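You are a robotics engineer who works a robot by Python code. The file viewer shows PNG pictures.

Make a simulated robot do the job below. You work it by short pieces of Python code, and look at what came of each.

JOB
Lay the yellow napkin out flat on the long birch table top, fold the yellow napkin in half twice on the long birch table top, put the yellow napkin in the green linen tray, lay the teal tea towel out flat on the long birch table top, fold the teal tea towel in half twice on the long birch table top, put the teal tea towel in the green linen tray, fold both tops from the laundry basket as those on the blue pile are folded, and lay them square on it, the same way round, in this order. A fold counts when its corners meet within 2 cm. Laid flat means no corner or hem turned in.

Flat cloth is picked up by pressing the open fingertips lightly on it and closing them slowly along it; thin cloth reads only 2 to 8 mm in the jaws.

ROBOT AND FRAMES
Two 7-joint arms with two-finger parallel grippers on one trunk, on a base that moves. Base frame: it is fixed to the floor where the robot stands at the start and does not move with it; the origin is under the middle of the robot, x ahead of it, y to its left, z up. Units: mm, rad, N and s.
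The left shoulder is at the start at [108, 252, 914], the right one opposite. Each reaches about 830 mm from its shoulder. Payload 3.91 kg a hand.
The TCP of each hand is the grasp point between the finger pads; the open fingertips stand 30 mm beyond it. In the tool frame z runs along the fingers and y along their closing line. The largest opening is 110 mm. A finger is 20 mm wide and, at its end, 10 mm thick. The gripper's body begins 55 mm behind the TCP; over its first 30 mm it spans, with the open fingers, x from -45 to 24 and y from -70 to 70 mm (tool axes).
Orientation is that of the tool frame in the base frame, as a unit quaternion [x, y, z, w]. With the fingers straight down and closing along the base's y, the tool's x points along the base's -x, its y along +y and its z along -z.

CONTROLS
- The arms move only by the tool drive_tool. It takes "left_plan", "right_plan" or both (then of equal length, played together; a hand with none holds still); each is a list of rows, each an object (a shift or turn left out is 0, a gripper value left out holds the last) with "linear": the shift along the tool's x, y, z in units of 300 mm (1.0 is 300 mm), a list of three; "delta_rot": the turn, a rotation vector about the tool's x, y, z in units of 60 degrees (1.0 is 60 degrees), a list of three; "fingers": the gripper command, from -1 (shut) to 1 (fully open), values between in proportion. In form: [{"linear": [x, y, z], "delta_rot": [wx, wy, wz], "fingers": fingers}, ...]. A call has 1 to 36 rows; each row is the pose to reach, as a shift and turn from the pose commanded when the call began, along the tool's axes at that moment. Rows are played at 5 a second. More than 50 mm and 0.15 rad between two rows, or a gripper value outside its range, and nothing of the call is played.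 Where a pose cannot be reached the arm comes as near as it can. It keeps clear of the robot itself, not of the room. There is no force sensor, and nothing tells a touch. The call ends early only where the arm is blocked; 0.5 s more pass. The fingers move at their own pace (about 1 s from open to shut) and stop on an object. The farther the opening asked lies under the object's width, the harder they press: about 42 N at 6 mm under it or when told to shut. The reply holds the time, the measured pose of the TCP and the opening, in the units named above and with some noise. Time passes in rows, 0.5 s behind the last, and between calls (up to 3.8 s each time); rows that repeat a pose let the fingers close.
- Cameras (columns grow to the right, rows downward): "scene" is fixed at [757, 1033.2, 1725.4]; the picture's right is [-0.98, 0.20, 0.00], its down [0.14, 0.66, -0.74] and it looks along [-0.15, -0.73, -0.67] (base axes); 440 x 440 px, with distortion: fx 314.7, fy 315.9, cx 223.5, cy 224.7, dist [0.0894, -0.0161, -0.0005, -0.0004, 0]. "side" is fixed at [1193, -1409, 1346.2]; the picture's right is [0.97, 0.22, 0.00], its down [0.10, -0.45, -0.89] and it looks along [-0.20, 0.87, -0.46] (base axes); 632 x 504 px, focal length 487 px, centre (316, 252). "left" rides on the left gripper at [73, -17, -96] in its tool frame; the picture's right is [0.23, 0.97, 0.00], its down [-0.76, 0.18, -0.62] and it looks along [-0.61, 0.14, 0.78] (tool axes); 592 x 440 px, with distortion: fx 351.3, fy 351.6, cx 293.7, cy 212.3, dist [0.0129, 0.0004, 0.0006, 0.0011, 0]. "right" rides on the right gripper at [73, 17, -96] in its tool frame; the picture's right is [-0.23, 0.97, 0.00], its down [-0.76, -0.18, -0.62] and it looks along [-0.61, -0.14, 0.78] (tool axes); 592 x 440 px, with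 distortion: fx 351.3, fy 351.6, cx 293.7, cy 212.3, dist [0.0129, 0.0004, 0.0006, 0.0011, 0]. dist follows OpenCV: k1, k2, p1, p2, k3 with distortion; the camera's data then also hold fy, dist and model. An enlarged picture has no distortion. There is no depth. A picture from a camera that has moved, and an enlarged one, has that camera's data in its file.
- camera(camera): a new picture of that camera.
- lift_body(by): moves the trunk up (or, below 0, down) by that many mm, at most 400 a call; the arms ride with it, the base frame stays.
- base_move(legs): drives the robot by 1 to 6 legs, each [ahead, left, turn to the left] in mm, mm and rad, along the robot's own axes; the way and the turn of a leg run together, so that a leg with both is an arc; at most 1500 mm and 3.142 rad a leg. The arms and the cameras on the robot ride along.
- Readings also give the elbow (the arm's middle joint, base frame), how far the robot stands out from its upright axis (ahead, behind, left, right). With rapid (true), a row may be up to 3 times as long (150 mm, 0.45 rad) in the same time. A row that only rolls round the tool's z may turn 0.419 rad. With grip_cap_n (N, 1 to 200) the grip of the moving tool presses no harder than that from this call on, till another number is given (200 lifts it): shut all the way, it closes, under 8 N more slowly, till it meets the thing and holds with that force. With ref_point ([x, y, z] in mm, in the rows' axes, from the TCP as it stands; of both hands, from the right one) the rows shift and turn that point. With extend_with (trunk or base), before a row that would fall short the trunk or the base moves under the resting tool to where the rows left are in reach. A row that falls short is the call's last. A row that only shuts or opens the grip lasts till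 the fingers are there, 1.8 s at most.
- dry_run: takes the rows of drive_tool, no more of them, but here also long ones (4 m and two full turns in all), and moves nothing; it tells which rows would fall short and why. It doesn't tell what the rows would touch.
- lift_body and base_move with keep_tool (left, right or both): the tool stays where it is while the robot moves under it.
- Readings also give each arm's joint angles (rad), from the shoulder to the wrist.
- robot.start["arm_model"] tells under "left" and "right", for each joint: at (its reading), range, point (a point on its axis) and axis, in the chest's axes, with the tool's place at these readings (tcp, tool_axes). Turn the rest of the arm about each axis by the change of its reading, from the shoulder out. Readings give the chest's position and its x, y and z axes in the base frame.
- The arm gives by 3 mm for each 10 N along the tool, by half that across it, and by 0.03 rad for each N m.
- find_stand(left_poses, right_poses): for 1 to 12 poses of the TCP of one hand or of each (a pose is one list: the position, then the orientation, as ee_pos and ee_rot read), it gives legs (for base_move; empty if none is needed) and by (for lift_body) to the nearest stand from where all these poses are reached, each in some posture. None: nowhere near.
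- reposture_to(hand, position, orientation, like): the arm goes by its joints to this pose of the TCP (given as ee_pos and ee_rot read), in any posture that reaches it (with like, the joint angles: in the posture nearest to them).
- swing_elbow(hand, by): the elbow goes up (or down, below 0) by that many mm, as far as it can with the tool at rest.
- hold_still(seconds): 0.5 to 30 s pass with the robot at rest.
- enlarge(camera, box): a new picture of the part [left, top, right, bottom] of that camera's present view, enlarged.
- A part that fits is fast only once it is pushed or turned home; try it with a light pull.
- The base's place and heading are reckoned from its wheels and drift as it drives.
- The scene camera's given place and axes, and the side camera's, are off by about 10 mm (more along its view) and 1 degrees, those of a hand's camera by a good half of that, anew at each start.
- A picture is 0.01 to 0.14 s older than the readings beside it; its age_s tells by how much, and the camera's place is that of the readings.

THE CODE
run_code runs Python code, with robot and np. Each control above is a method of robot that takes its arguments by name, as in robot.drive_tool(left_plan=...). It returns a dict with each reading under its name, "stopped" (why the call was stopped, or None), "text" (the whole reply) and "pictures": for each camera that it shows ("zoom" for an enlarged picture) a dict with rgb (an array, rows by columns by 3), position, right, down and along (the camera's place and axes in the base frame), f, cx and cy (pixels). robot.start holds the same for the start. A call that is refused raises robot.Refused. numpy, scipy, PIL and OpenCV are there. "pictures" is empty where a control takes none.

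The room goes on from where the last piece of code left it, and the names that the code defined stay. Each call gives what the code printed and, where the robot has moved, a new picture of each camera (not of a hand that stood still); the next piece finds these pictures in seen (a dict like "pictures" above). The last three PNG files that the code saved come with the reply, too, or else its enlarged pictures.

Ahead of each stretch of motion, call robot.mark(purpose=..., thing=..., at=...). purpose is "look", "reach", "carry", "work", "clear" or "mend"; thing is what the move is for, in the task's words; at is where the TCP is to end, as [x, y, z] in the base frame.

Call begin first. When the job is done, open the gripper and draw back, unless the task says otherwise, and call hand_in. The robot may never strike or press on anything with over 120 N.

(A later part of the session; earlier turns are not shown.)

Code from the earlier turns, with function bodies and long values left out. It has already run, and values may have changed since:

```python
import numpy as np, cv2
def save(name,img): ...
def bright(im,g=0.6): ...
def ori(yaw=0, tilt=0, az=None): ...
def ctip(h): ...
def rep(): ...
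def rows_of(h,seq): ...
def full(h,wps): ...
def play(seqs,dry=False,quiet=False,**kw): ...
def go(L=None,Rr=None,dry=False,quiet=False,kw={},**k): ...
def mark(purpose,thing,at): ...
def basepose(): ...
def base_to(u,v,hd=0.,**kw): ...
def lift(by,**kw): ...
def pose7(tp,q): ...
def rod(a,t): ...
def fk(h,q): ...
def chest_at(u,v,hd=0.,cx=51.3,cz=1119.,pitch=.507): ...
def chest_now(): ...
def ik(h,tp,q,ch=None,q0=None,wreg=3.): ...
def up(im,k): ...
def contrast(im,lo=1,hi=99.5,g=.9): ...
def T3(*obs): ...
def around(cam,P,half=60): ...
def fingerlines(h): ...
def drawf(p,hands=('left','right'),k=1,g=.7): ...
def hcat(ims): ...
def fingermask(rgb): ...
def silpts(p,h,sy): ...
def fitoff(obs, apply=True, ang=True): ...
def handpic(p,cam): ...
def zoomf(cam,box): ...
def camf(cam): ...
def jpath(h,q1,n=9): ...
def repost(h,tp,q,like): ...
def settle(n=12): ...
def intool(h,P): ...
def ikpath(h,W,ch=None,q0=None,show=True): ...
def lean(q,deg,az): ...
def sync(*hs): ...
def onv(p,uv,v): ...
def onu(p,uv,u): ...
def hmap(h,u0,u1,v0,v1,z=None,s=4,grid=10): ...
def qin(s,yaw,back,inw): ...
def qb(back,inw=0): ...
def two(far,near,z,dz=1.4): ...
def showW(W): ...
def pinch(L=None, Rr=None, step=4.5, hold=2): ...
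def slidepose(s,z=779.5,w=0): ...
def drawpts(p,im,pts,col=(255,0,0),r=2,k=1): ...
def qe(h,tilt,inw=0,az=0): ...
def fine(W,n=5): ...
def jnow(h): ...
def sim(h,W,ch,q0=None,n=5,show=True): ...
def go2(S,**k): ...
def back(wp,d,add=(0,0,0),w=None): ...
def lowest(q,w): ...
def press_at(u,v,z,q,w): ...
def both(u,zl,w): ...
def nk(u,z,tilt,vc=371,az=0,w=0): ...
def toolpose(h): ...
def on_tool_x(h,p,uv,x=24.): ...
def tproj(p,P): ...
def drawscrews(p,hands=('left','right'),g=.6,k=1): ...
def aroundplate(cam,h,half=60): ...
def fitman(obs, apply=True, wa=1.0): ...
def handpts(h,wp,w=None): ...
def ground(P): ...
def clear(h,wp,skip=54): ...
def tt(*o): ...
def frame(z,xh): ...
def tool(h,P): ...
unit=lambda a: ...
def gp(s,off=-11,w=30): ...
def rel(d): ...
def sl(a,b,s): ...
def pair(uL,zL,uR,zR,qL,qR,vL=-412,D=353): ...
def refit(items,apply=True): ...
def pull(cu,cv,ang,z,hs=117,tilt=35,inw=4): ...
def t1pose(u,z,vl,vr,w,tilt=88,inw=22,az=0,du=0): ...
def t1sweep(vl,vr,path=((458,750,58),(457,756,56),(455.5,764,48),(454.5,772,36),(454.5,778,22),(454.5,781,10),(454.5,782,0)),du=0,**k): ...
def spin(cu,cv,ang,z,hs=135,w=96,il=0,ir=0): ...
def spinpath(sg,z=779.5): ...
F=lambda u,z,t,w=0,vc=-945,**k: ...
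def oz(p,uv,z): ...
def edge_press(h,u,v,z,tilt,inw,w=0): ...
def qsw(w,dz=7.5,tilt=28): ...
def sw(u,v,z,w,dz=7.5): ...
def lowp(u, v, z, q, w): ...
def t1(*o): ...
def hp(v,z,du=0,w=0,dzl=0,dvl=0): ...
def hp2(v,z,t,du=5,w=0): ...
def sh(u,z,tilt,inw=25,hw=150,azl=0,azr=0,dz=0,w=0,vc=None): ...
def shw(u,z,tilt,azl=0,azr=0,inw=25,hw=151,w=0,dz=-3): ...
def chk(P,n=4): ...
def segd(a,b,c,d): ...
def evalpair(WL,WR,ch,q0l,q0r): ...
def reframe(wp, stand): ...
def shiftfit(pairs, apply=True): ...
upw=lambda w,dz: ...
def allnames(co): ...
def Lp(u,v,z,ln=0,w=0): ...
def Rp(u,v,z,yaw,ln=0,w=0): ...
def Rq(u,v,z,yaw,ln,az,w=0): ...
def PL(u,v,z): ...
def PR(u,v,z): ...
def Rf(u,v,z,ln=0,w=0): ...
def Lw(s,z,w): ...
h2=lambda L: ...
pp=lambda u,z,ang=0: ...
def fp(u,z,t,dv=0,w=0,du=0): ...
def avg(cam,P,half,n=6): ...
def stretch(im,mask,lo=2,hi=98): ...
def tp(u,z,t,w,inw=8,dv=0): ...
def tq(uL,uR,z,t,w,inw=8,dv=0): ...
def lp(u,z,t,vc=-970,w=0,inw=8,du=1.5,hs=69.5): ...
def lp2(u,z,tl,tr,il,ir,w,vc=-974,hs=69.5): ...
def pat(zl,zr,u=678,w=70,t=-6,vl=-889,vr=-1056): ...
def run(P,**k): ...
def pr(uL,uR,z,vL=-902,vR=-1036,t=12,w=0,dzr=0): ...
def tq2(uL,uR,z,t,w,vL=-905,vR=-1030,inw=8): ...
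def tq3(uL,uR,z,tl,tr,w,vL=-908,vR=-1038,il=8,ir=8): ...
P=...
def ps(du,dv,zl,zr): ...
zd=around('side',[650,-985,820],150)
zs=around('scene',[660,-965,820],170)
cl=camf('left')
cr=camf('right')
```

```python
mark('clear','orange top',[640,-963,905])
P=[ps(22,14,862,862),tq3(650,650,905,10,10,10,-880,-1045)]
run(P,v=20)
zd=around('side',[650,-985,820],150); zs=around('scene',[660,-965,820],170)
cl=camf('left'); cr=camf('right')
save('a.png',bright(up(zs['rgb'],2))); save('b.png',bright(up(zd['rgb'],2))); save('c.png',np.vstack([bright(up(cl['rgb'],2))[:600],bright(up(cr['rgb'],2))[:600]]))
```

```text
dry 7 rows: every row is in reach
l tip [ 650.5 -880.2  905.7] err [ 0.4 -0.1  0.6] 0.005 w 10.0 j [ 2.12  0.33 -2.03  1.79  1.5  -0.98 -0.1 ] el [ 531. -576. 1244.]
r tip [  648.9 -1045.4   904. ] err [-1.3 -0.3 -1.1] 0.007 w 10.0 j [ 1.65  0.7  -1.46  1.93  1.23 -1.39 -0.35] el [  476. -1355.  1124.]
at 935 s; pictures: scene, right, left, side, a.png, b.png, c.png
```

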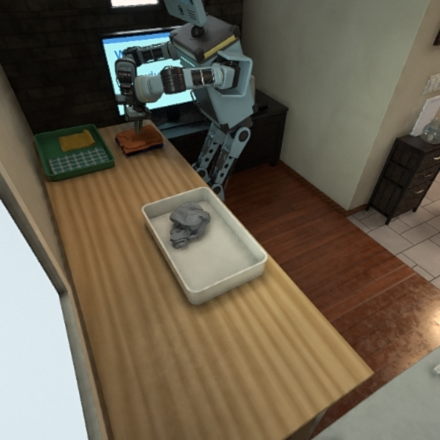

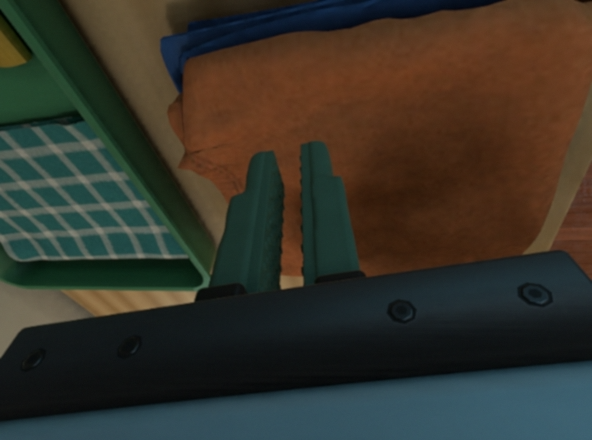

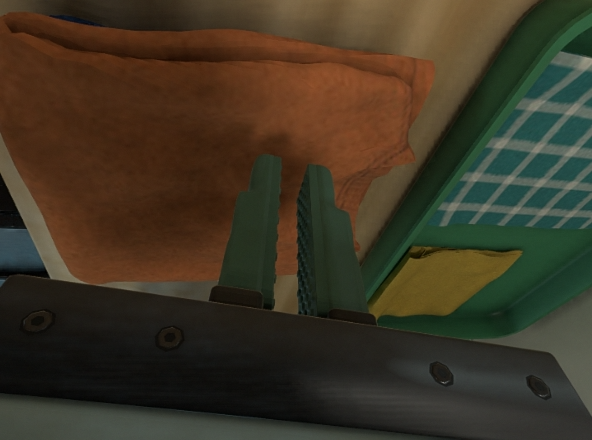

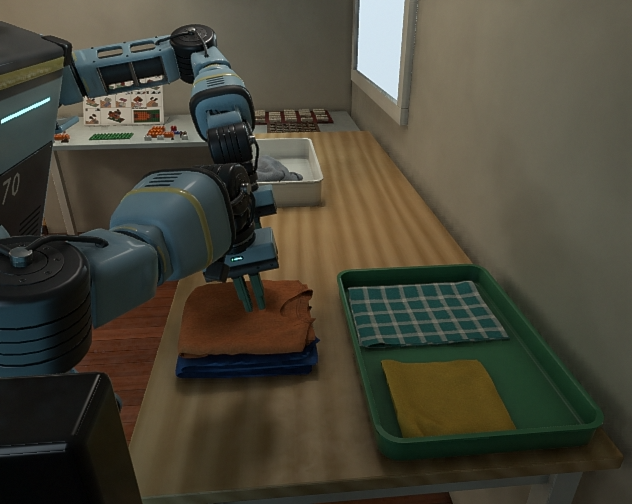

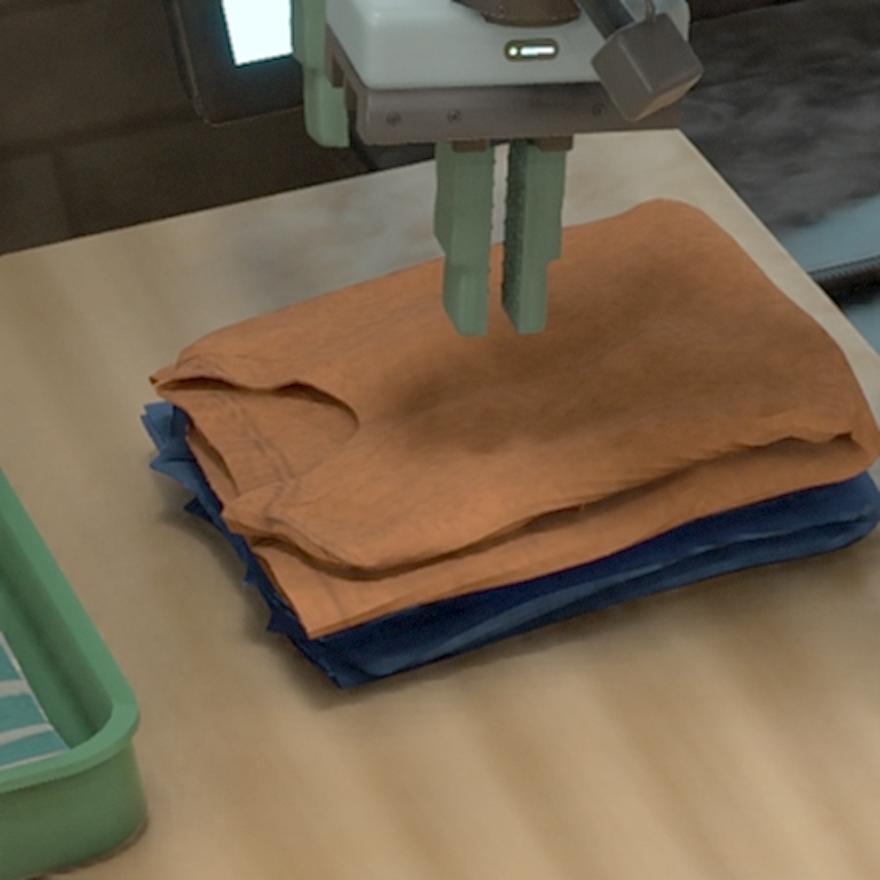

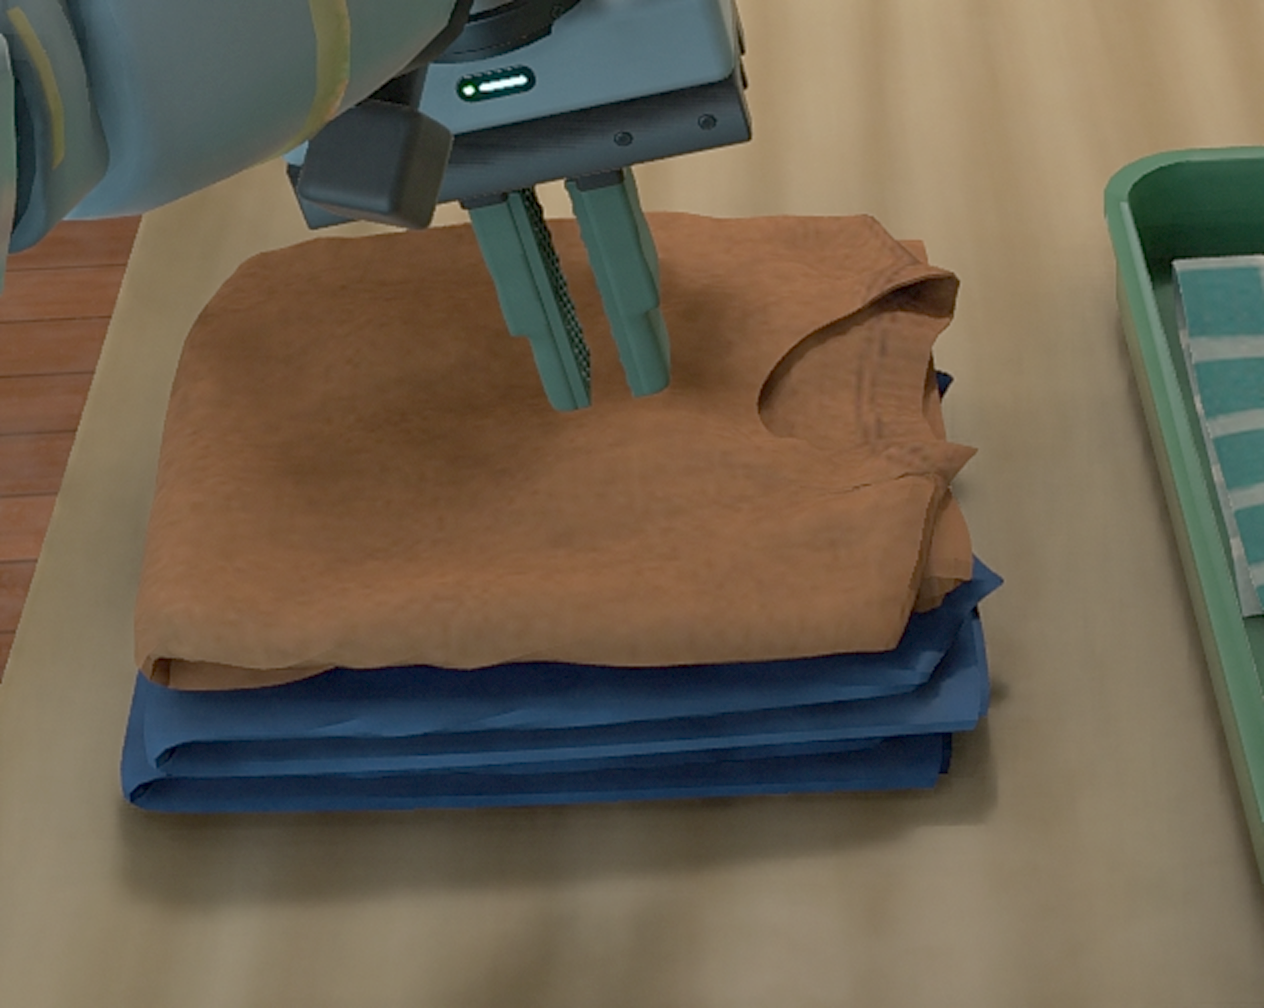

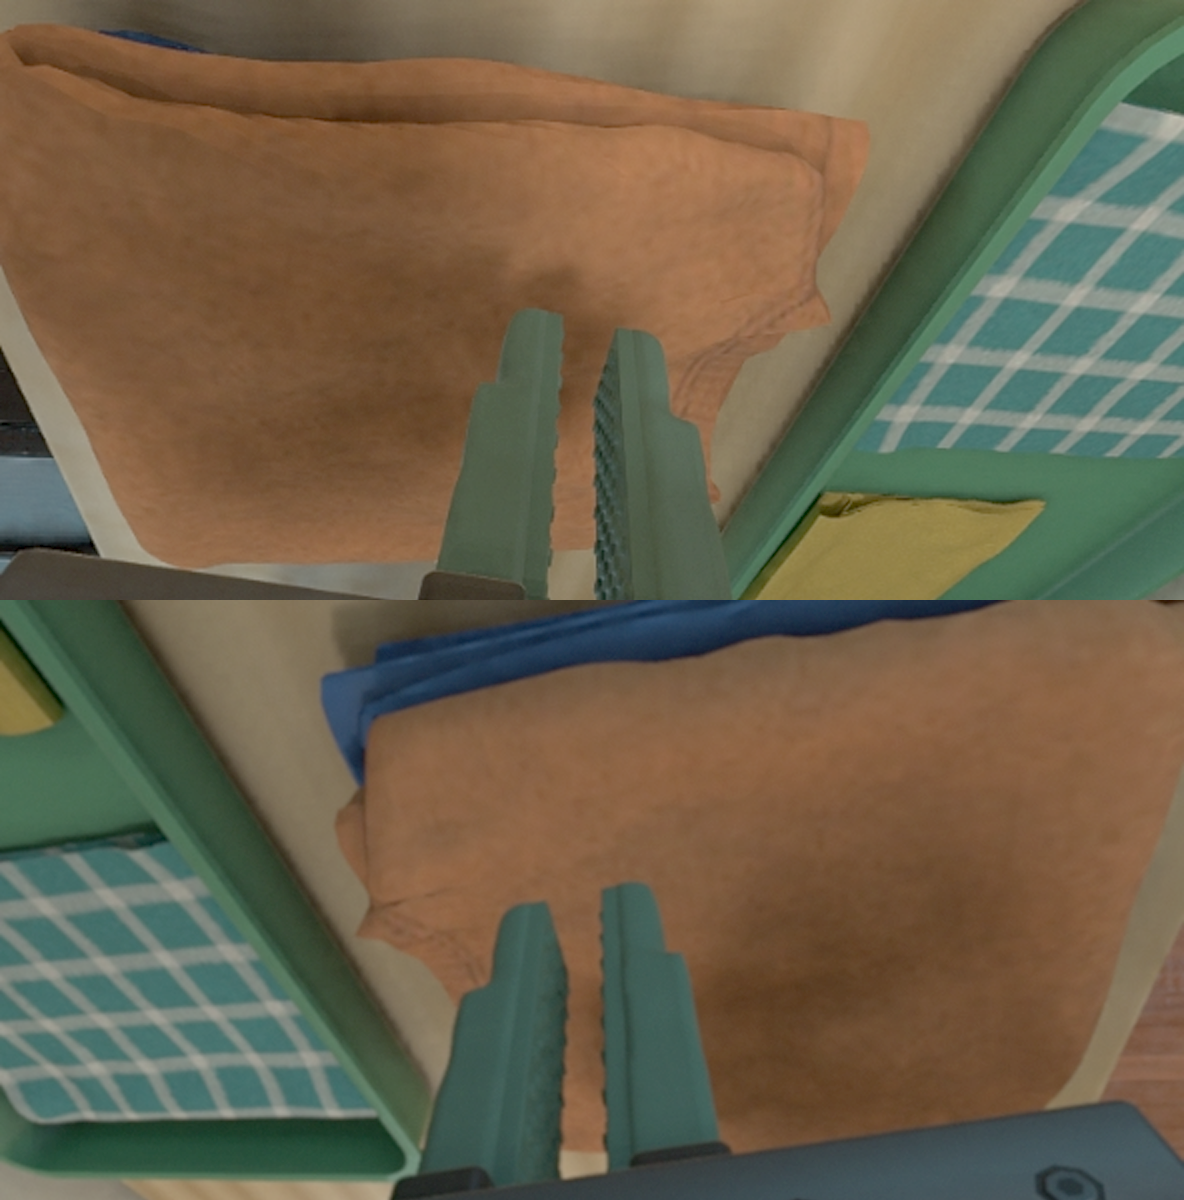

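```python
print('collarR',tt((zs,151,379),(zd,976,450)),'collarL',tt((zs,223,514),(zd,958,282),(cl,829,320)))
print('shR',tt((zd,895,648),(cr,378,117)),'shL',tt((zd,868,216),(cl,805,163)))
print('hemL',tt((zs,310,638),(cl,867,123)))
print('hemR',tt((zd,970,581),(cr,336,220)),tt((zd,935,607),(cr,357,192)))
print('neck',tt((zs,359,420),(zd,759,408)))
print('nose corners',tt((zs,850,435),(cl,22,64)),oz(zd,(158/2,660/2),836), oz(zd,(136/2,640/2),832), oz(zd,(185/2,340/2),832))
print('left side lower', [oz(cl,(x/2,y/2),824) for x,y in ((45,23),(300,62),(450,58),(700,100))])
print('right side upper', [oz(zd,(x/2,y/2),834) for x,y in ((220,672),(470,668),(750,657))],'lower',oz(zd,(230/2,690/2),823))
```

```text
collarR (array([  751.3, -1007.2,   848.3]), array([0.6, 0.6])) collarL (array([ 754.2, -907.7,  842.3]), array([1. , 0.9, 1. ]))
shR (array([  720.7, -1066.1,   823.2]), array([3., 3.])) shL (array([ 724.9, -858.5,  837.9]), array([3.9, 3.9]))
hemL (array([ 745.5, -851.8,  817.4]), array([0.9, 0.9]))
hemR (array([  745.8, -1039.8,   826.7]), array([0.1, 0.1])) (array([  735.3, -1046.9,   823.9]), array([0., 0.]))
neck (array([ 688.7, -962.1,  836.4]), array([0.1, 0.1]))
nose corners (array([ 529. , -868.7,  833.5]), array([0.7, 0.7])) [  525.2 -1064.7   836. ] [  516.8 -1050.5   832. ] [ 508.9 -900.6  832. ]
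left side lower [array([ 531.3, -863. ,  824. ]), array([ 585.4, -861.3,  824. ]), array([ 621.4, -853.7,  824. ]), array([ 689.8, -852.4,  824. ])]
right side upper [array([  541.9, -1068.9,   834. ]), array([  608.4, -1073.6,   834. ]), array([  683.2, -1076.3,   834. ])] lower [  542.5 -1063.1   823. ]
at 935 s; pictures: none, as the robot has not moved
```

```python
qR=lean(lean(ori(0),9,90),4,0); qL=lean(lean(ori(0),14,-90),4,0)
print(qR.apply([0,0,1]),qL.apply([0,0,1]),qR.apply([1,0,0]))
def lowz(q,w):
    return min(q.apply([sx*10,sy*(w/2+10),0])[2] for sx in(-1,1) for sy in(-1,1))
print(lowz(qR,24),lowz(qL,34))
Lh=lambda z,w,du=0,dv=0:(np.array([752+du,-910+dv,z]),qL,w)
Rh=lambda z,w,du=0,dv=0:(np.array([743+du,-1040+dv,z]),qR,w)
a=tq3(650,650,905,10,10,10,-880,-1045)
mid=((np.array([705,-870,905.]),sl(a[0][1],qL,0.5),22),(np.array([700,-1062,905.]),sl(a[1][1],qR,0.5),18))
P=[mid,(Lh(880,34,dv=8),Rh(875,24,dv=-5)),(Lh(866,34),Rh(858,24))]
print(chk(P))
mark('mend','orange top',[745,-975,858])
run(P,v=30,vr=0.14)
zd=around('side',[740,-985,835],90); zs=around('scene',[740,-965,835],100)
cl=camf('left'); cr=camf('right')
save('a.png',hcat([bright(up(zs['rgb'],1.5)),bright(up(zd['rgb'],1.31))])); save('b.png',bright(up(cl['rgb'],2),0.5)); save('c.png',bright(up(cr['rgb'],2),0.5))
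```

```text
[ 0.06889766  0.15643447 -0.98528238] [ 0.06768441 -0.2419219  -0.96793213] [-9.97564050e-01  8.67361738e-19 -6.97564737e-02]
-4.130739505448008 -7.213544560006604
[('left', 46.8, (69.5, array([ 741., -872.,  882.]))), ('right', 41.9, (66.4, array([  732., -1066.,   878.])))]
dry 13 rows: every row is in reach
l tip [ 752.  -911.4  864.7] err [ 0.1 -1.4 -1.2] 0.005 w 33.6 j [ 1.91  0.15 -1.95  1.13  1.83 -0.99  0.9 ] el [ 545. -637. 1178.]
r tip [  741.8 -1042.    858. ] err [-1.2 -2.   0. ] 0.005 w 24.0 j [ 1.54  0.47 -1.32  1.36  1.28 -1.4   0.84] el [  501. -1290.  1085.]
at 938 s; pictures: scene, right, left, side, a.png, b.png, c.png
```

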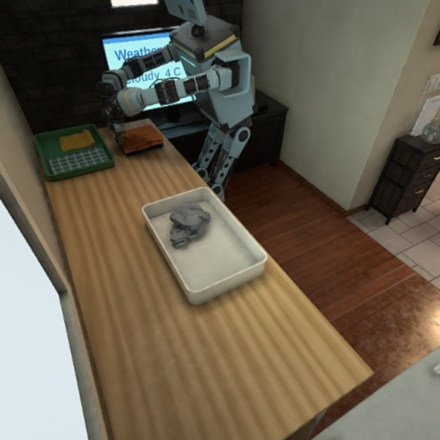

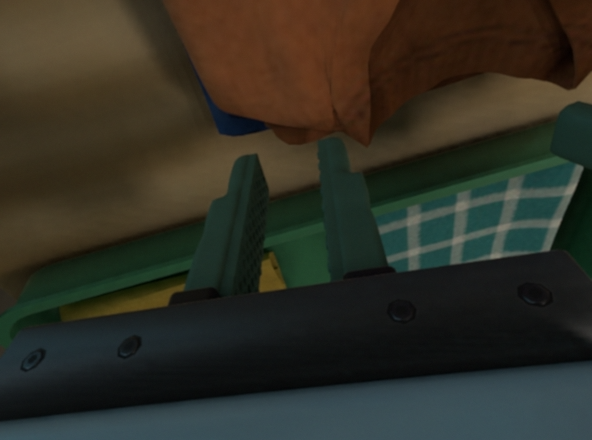

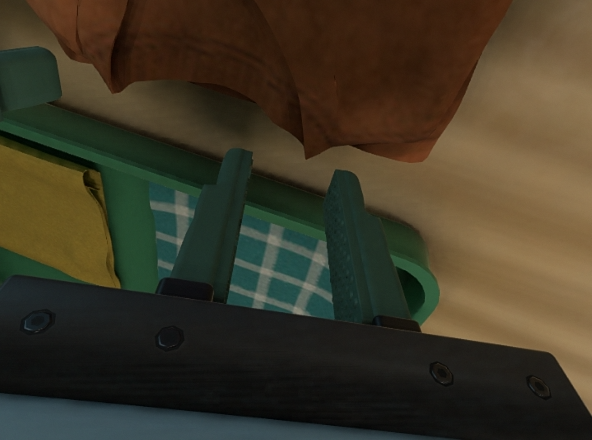

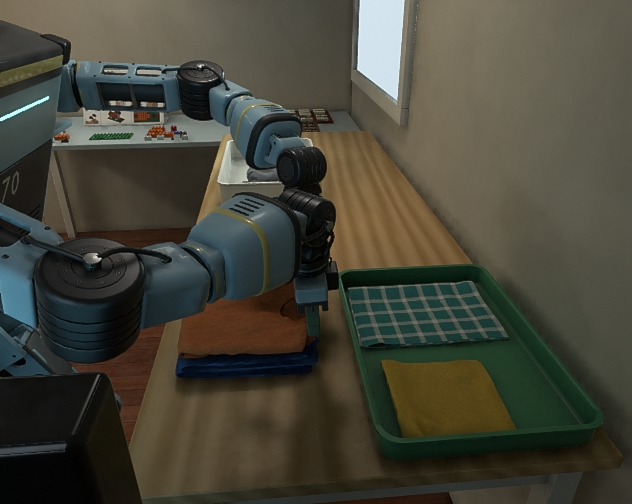

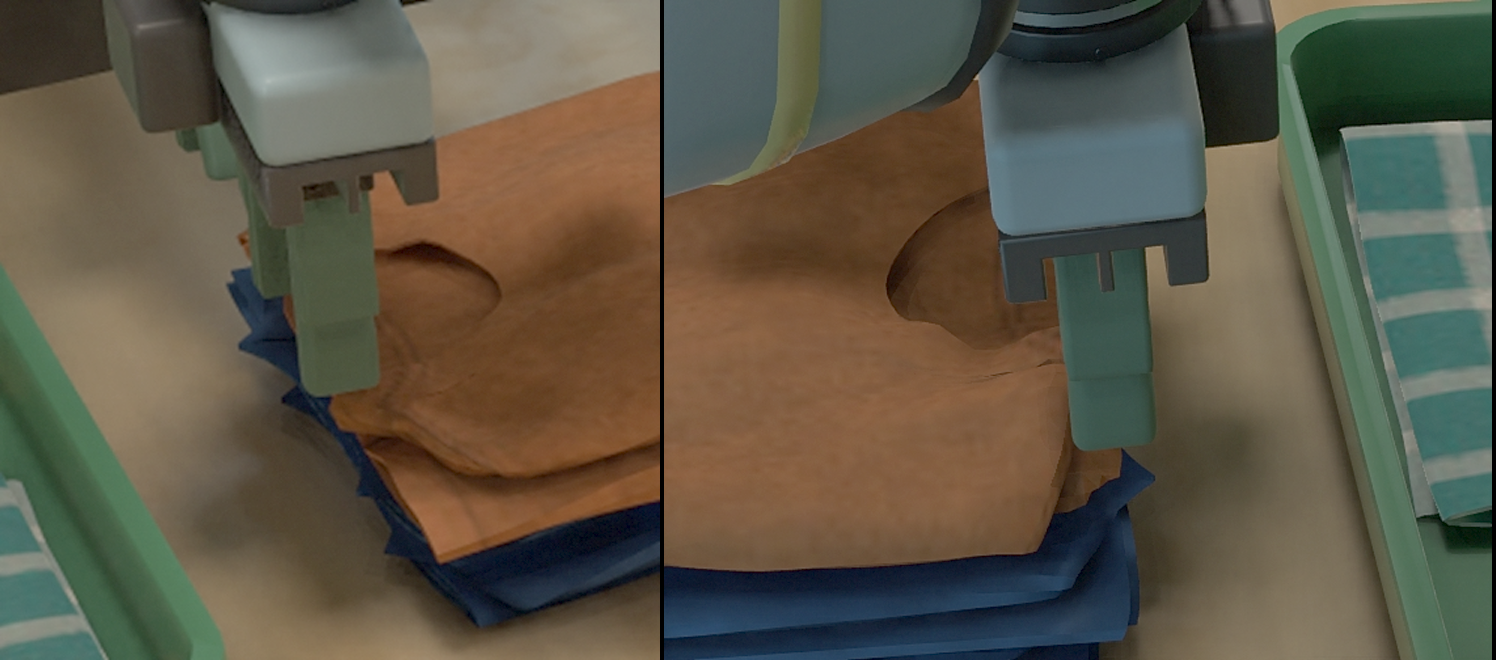

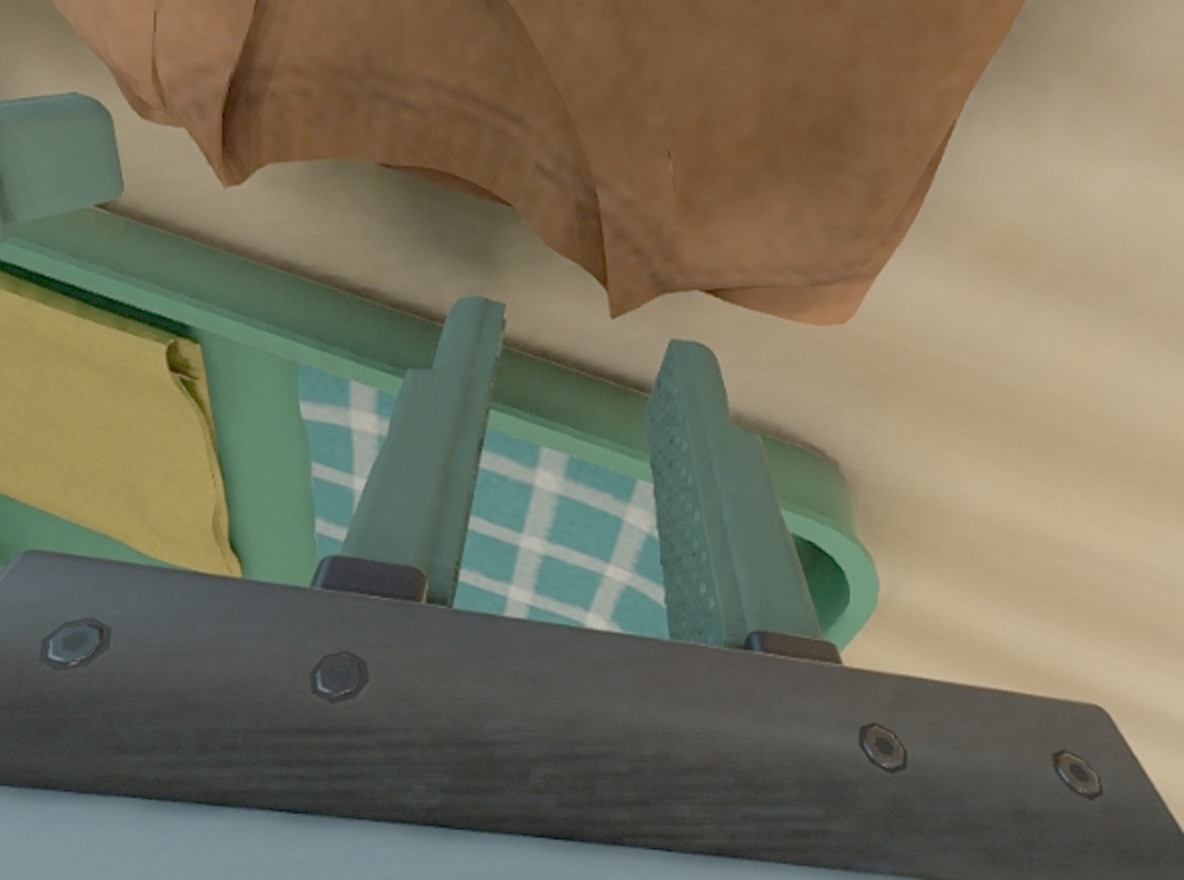

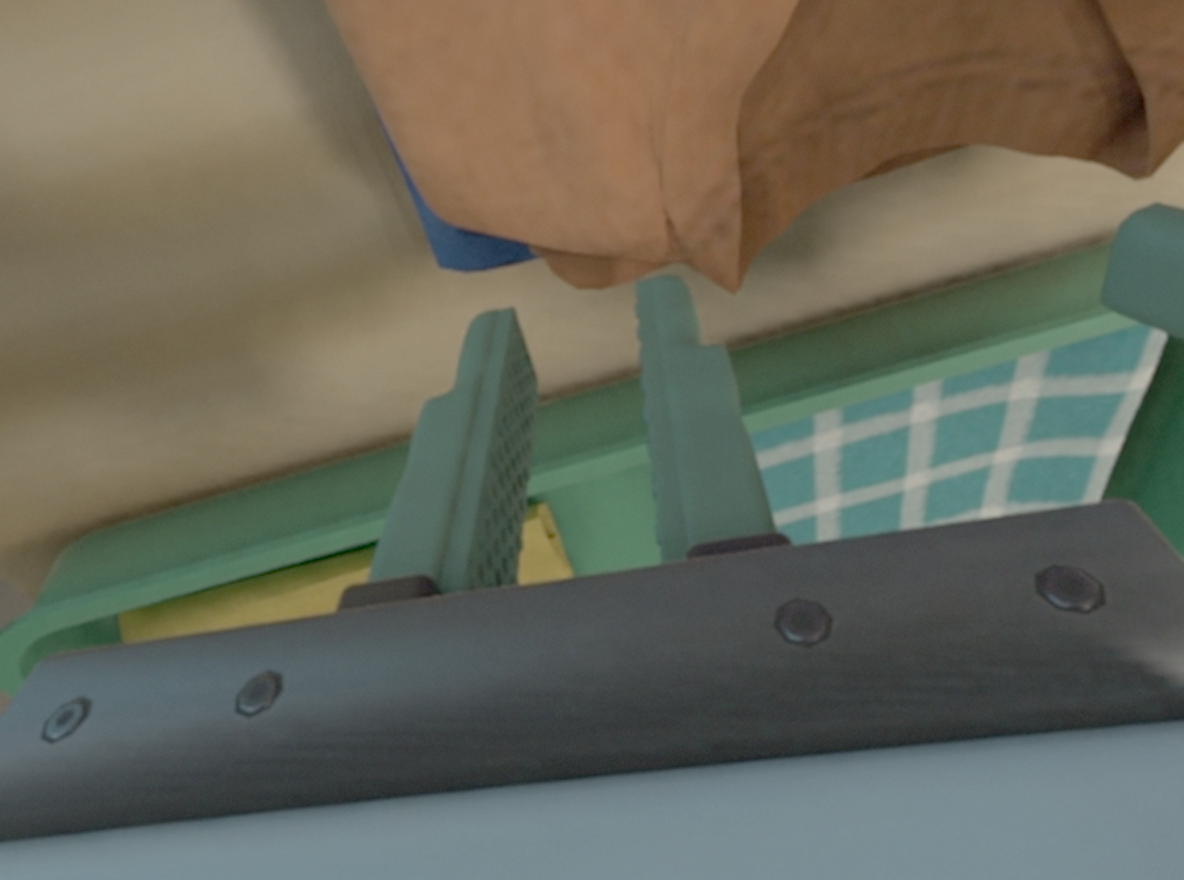

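```python
P=[(Lh(850,32,1,2),Rh(843,24,7,0)),(Lh(838,30,1,2),Rh(828,24,-2,0))]
run(P,v=9)
run([(Lh(835,30,0,2),Rh(821.6,24,-3,0))],v=4)
zd=around('side',[740,-1020,835],60)
cl=camf('left'); cr=camf('right')
save('a.png',bright(up(zd['rgb'],1.5))); save('b.png',bright(up(cl['rgb'],2),0.5)); save('c.png',bright(up(cr['rgb'],2),0.5))
```

```text
dry 5 rows: every row is in reach
l tip [ 752.4 -909.1  839.2] err [-0.6 -1.1  1.2] 0.003 w 30.4 j [ 1.86  0.14 -1.98  1.09  1.83 -0.94  0.88] el [ 542. -645. 1163.]
r tip [  739.7 -1041.    827.3] err [-1.3 -1.1 -0.8] 0.004 w 24.0 j [ 1.51  0.46 -1.36  1.32  1.26 -1.33  0.83] el [  499. -1284.  1075.]
dry 2 rows: every row is in reach
l tip [ 751.4 -908.5  836. ] err [-0.7 -0.5  1. ] 0.001 w 30.4 j [ 1.86  0.14 -1.98  1.09  1.82 -0.93  0.88] el [ 544. -643. 1164.]
r tip [  740.4 -1040.6   824.2] err [ 0.2 -0.7  2.5] 0.009 w 24.3 j [ 1.5   0.46 -1.36  1.32  1.26 -1.32  0.83] el [  501. -1284.  1075.]
at 940 s; pictures: scene, right, left, side, a.png, b.png, c.png
```

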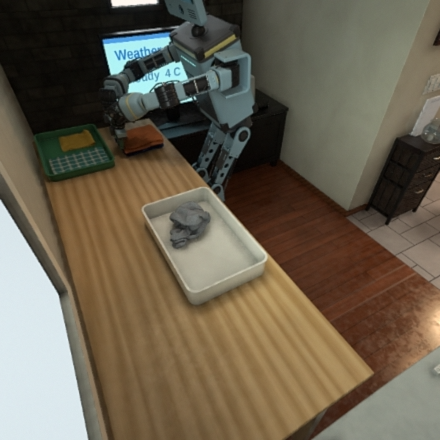

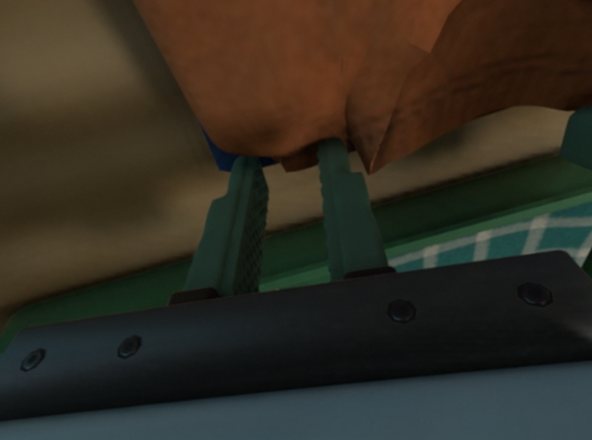

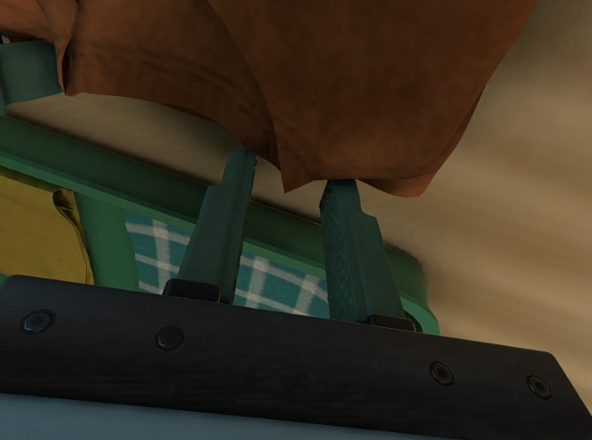

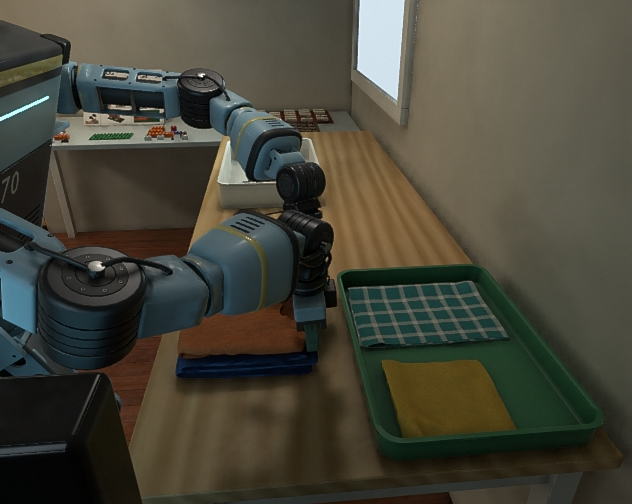

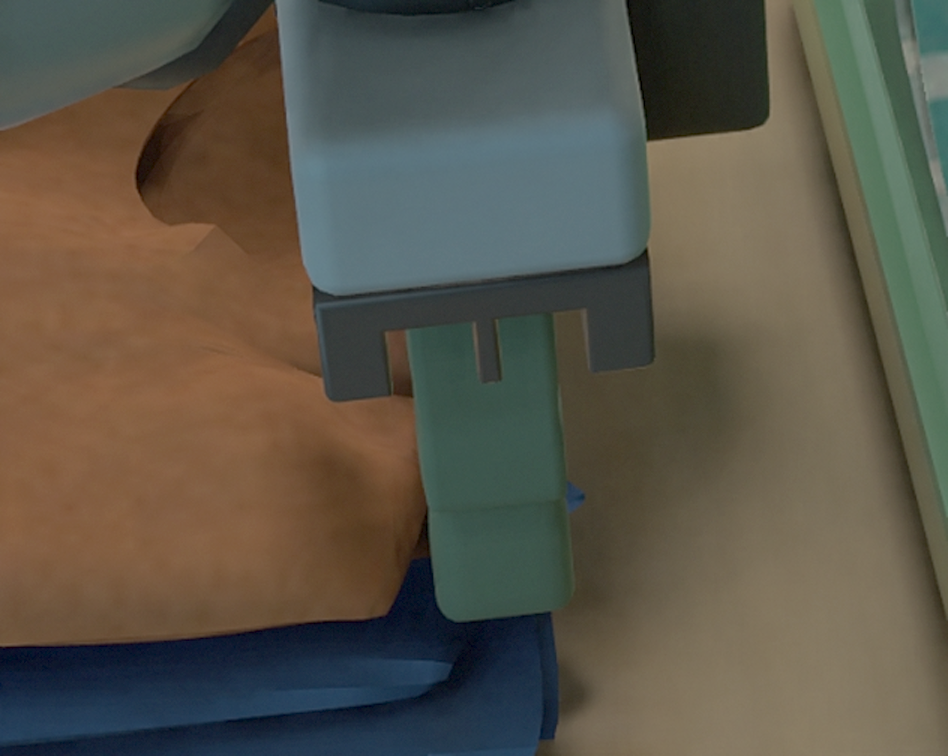

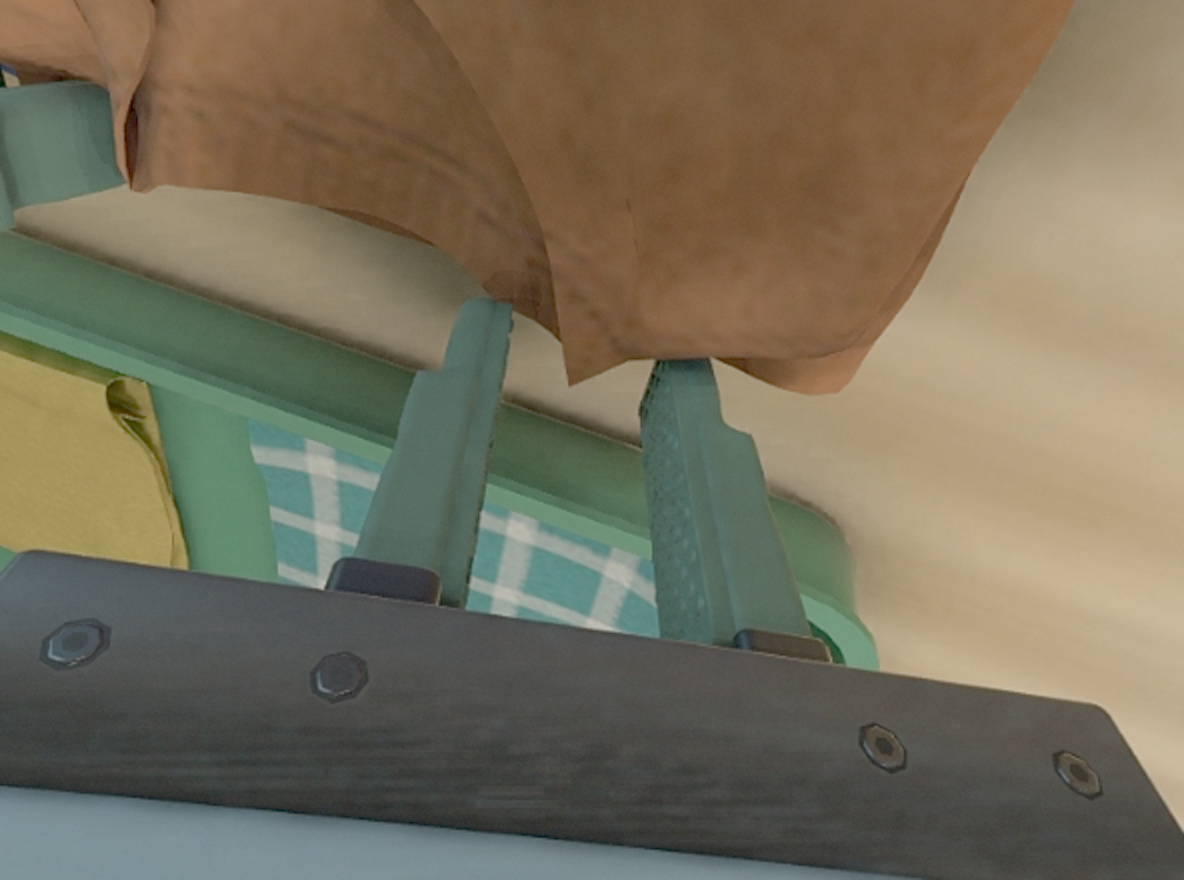

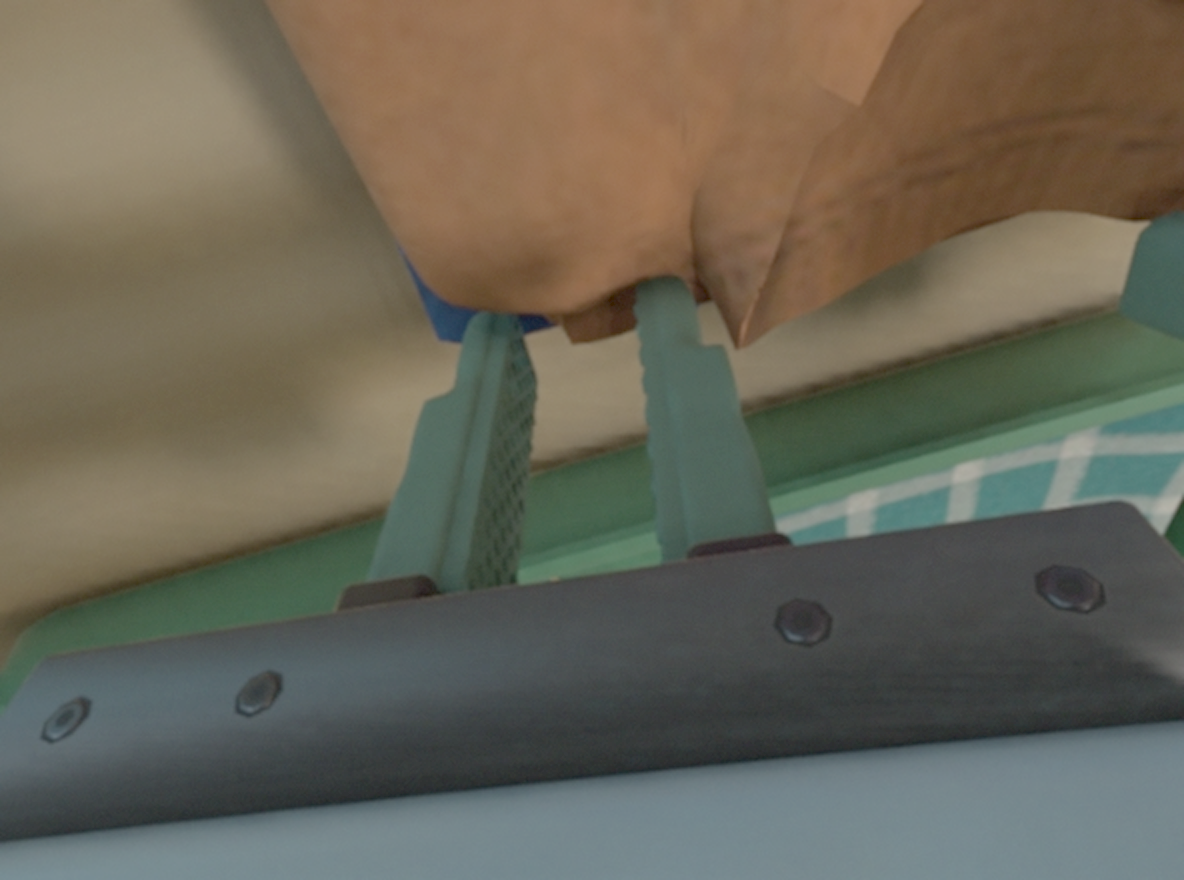

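```python
P=[(Lh(835,20,0,1),Rh(821.2,16,-3,-4)),(Lh(835,10,0,0),Rh(821.2,8,-3,-8)),(Lh(835,0,0,0),Rh(821.8,0,-3,-10))]
go(L=[p[0] for p in P],Rr=[p[1] for p in P],v=4,vw=7)
zd=around('side',[740,-1000,835],90); zs=around('scene',[740,-945,835],100)
cl=camf('left'); cr=camf('right')
save('a.png',hcat([bright(up(zs['rgb'],1.5)),bright(up(zd['rgb'],1.31))])); save('b.png',bright(up(cl['rgb'],2),0.5)); save('c.png',bright(up(cr['rgb'],2),0.5))
```

```text
l tip [ 750.9 -910.2  834.5] err [-1.2 -0.2 -0.5] 0.002 w 1.8 j [ 1.86  0.13 -1.98  1.09  1.82 -0.93  0.88] el [ 546. -642. 1164.]
r tip [  739.8 -1048.4   825.5] err [-0.3  1.2  3.6] 0.015 w 2.0 j [ 1.5   0.48 -1.35  1.33  1.27 -1.32  0.81] el [  496. -1291.  1073.]
at 944 s; pictures: scene, right, left, side, a.png, b.png, c.png
```

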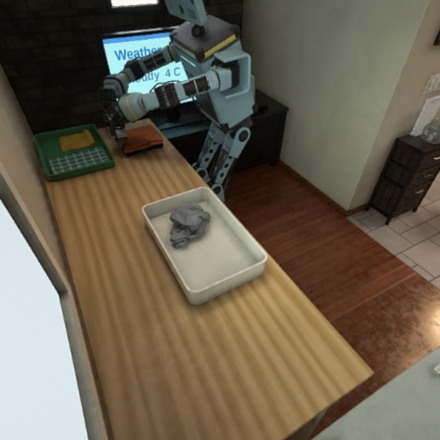

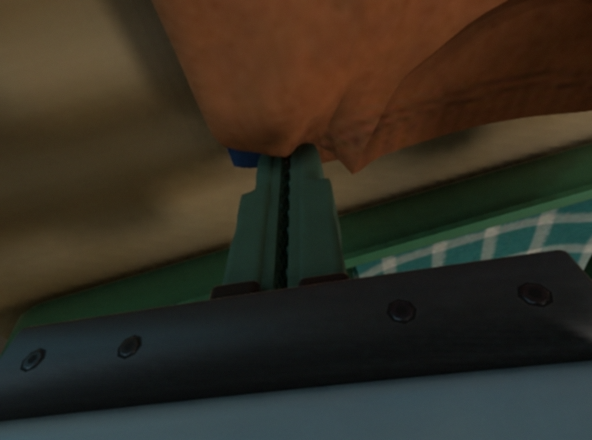

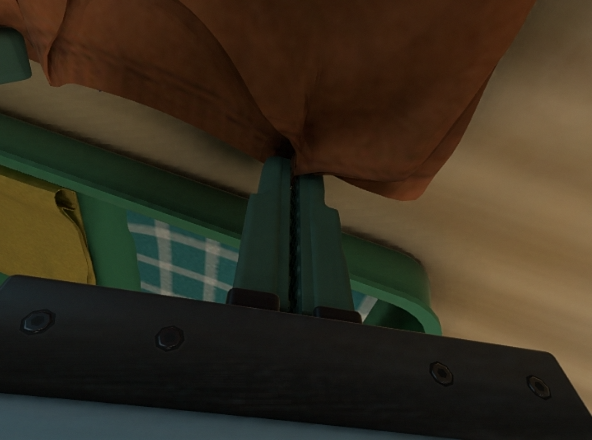

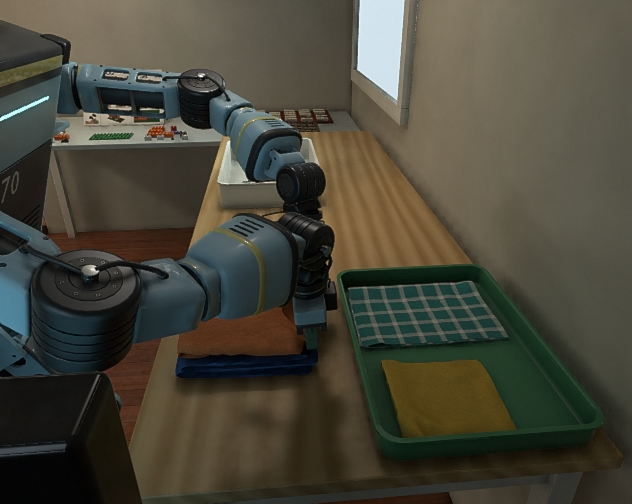

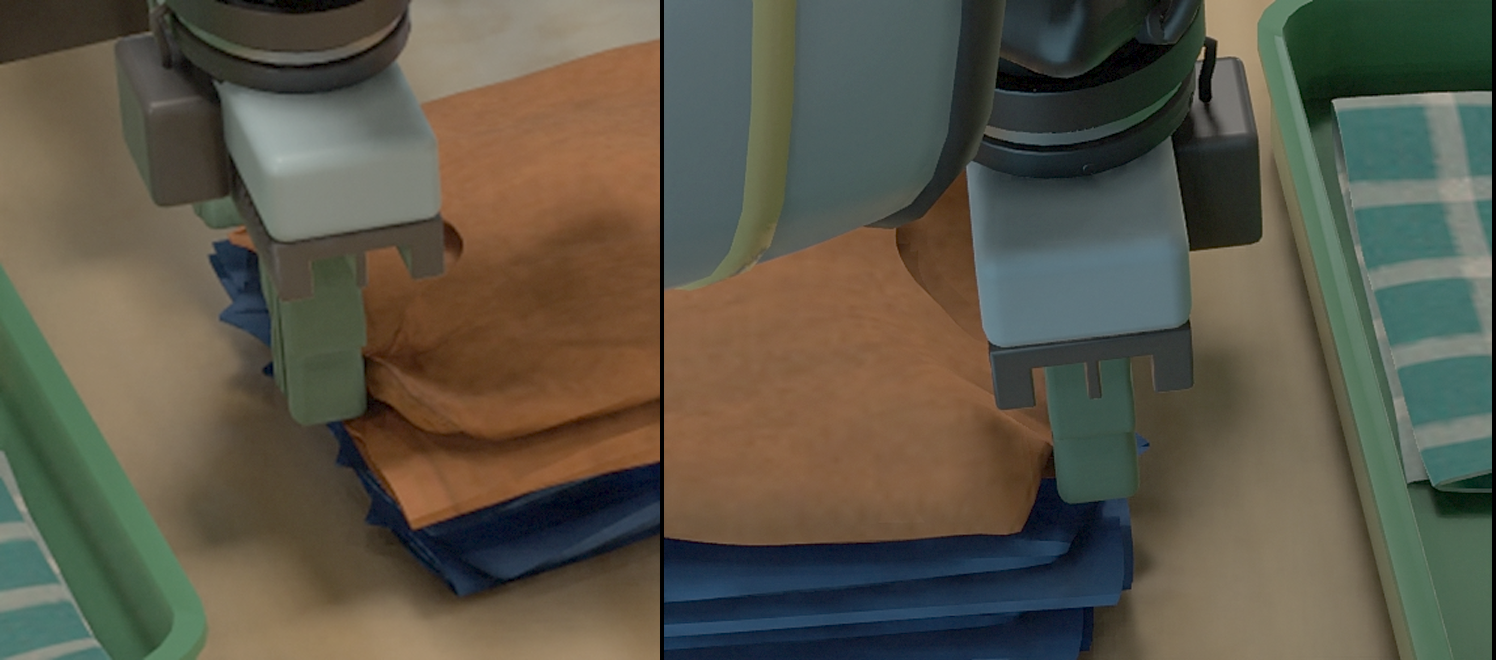

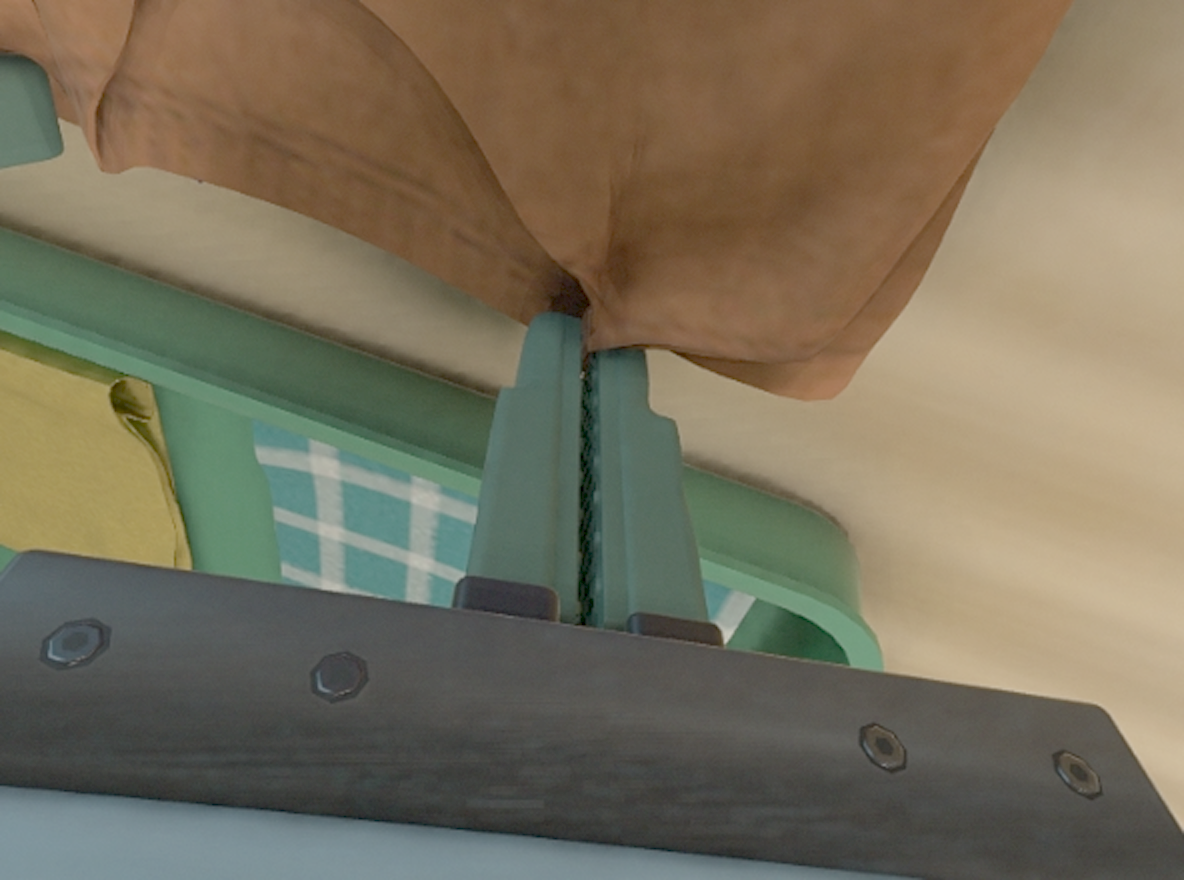

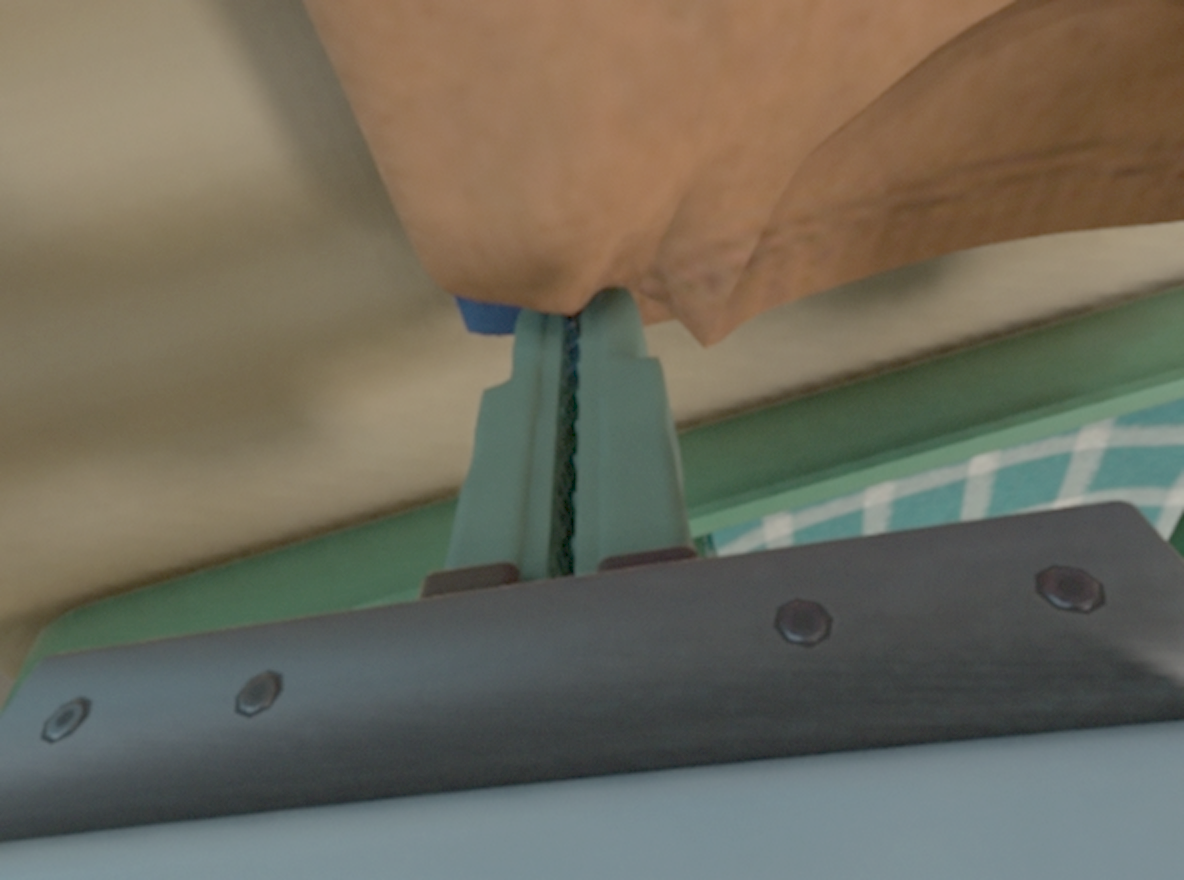

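```python
h0=oz(zs,(415/1.5,527/1.5),817.4); print(h0)
run([(Lh(842,0,1,0),Rh(829,0,-2,-12)),(Lh(848,0,2,0),Rh(831,0,-2,-24))],v=4)
zd=around('side',[740,-1000,835],90); zs=around('scene',[740,-945,835],100)
cl=camf('left'); cr=camf('right')
save('a.png',hcat([bright(up(zs['rgb'],1.5)),bright(up(zd['rgb'],1.31))])); save('b.png',bright(up(cl['rgb'],2),0.5)); save('c.png',bright(up(cr['rgb'],2),0.5))
```

```text
[ 745.1 -853.2  817.4]
dry 6 rows: every row is in reach
l tip [ 753.4 -910.8  848.5] err [-0.6 -0.7  0.5] 0.002 w 1.8 j [ 1.88  0.14 -1.96  1.1   1.82 -0.96  0.88] el [ 544. -641. 1168.]
r tip [  739.7 -1065.6   831.3] err [-1.4 -1.8  0.2] 0.005 w 2.0 j [ 1.5   0.52 -1.34  1.35  1.28 -1.34  0.8 ] el [  494. -1304.  1078.]
at 948 s; pictures: scene, right, left, side, a.png, b.png, c.png
```

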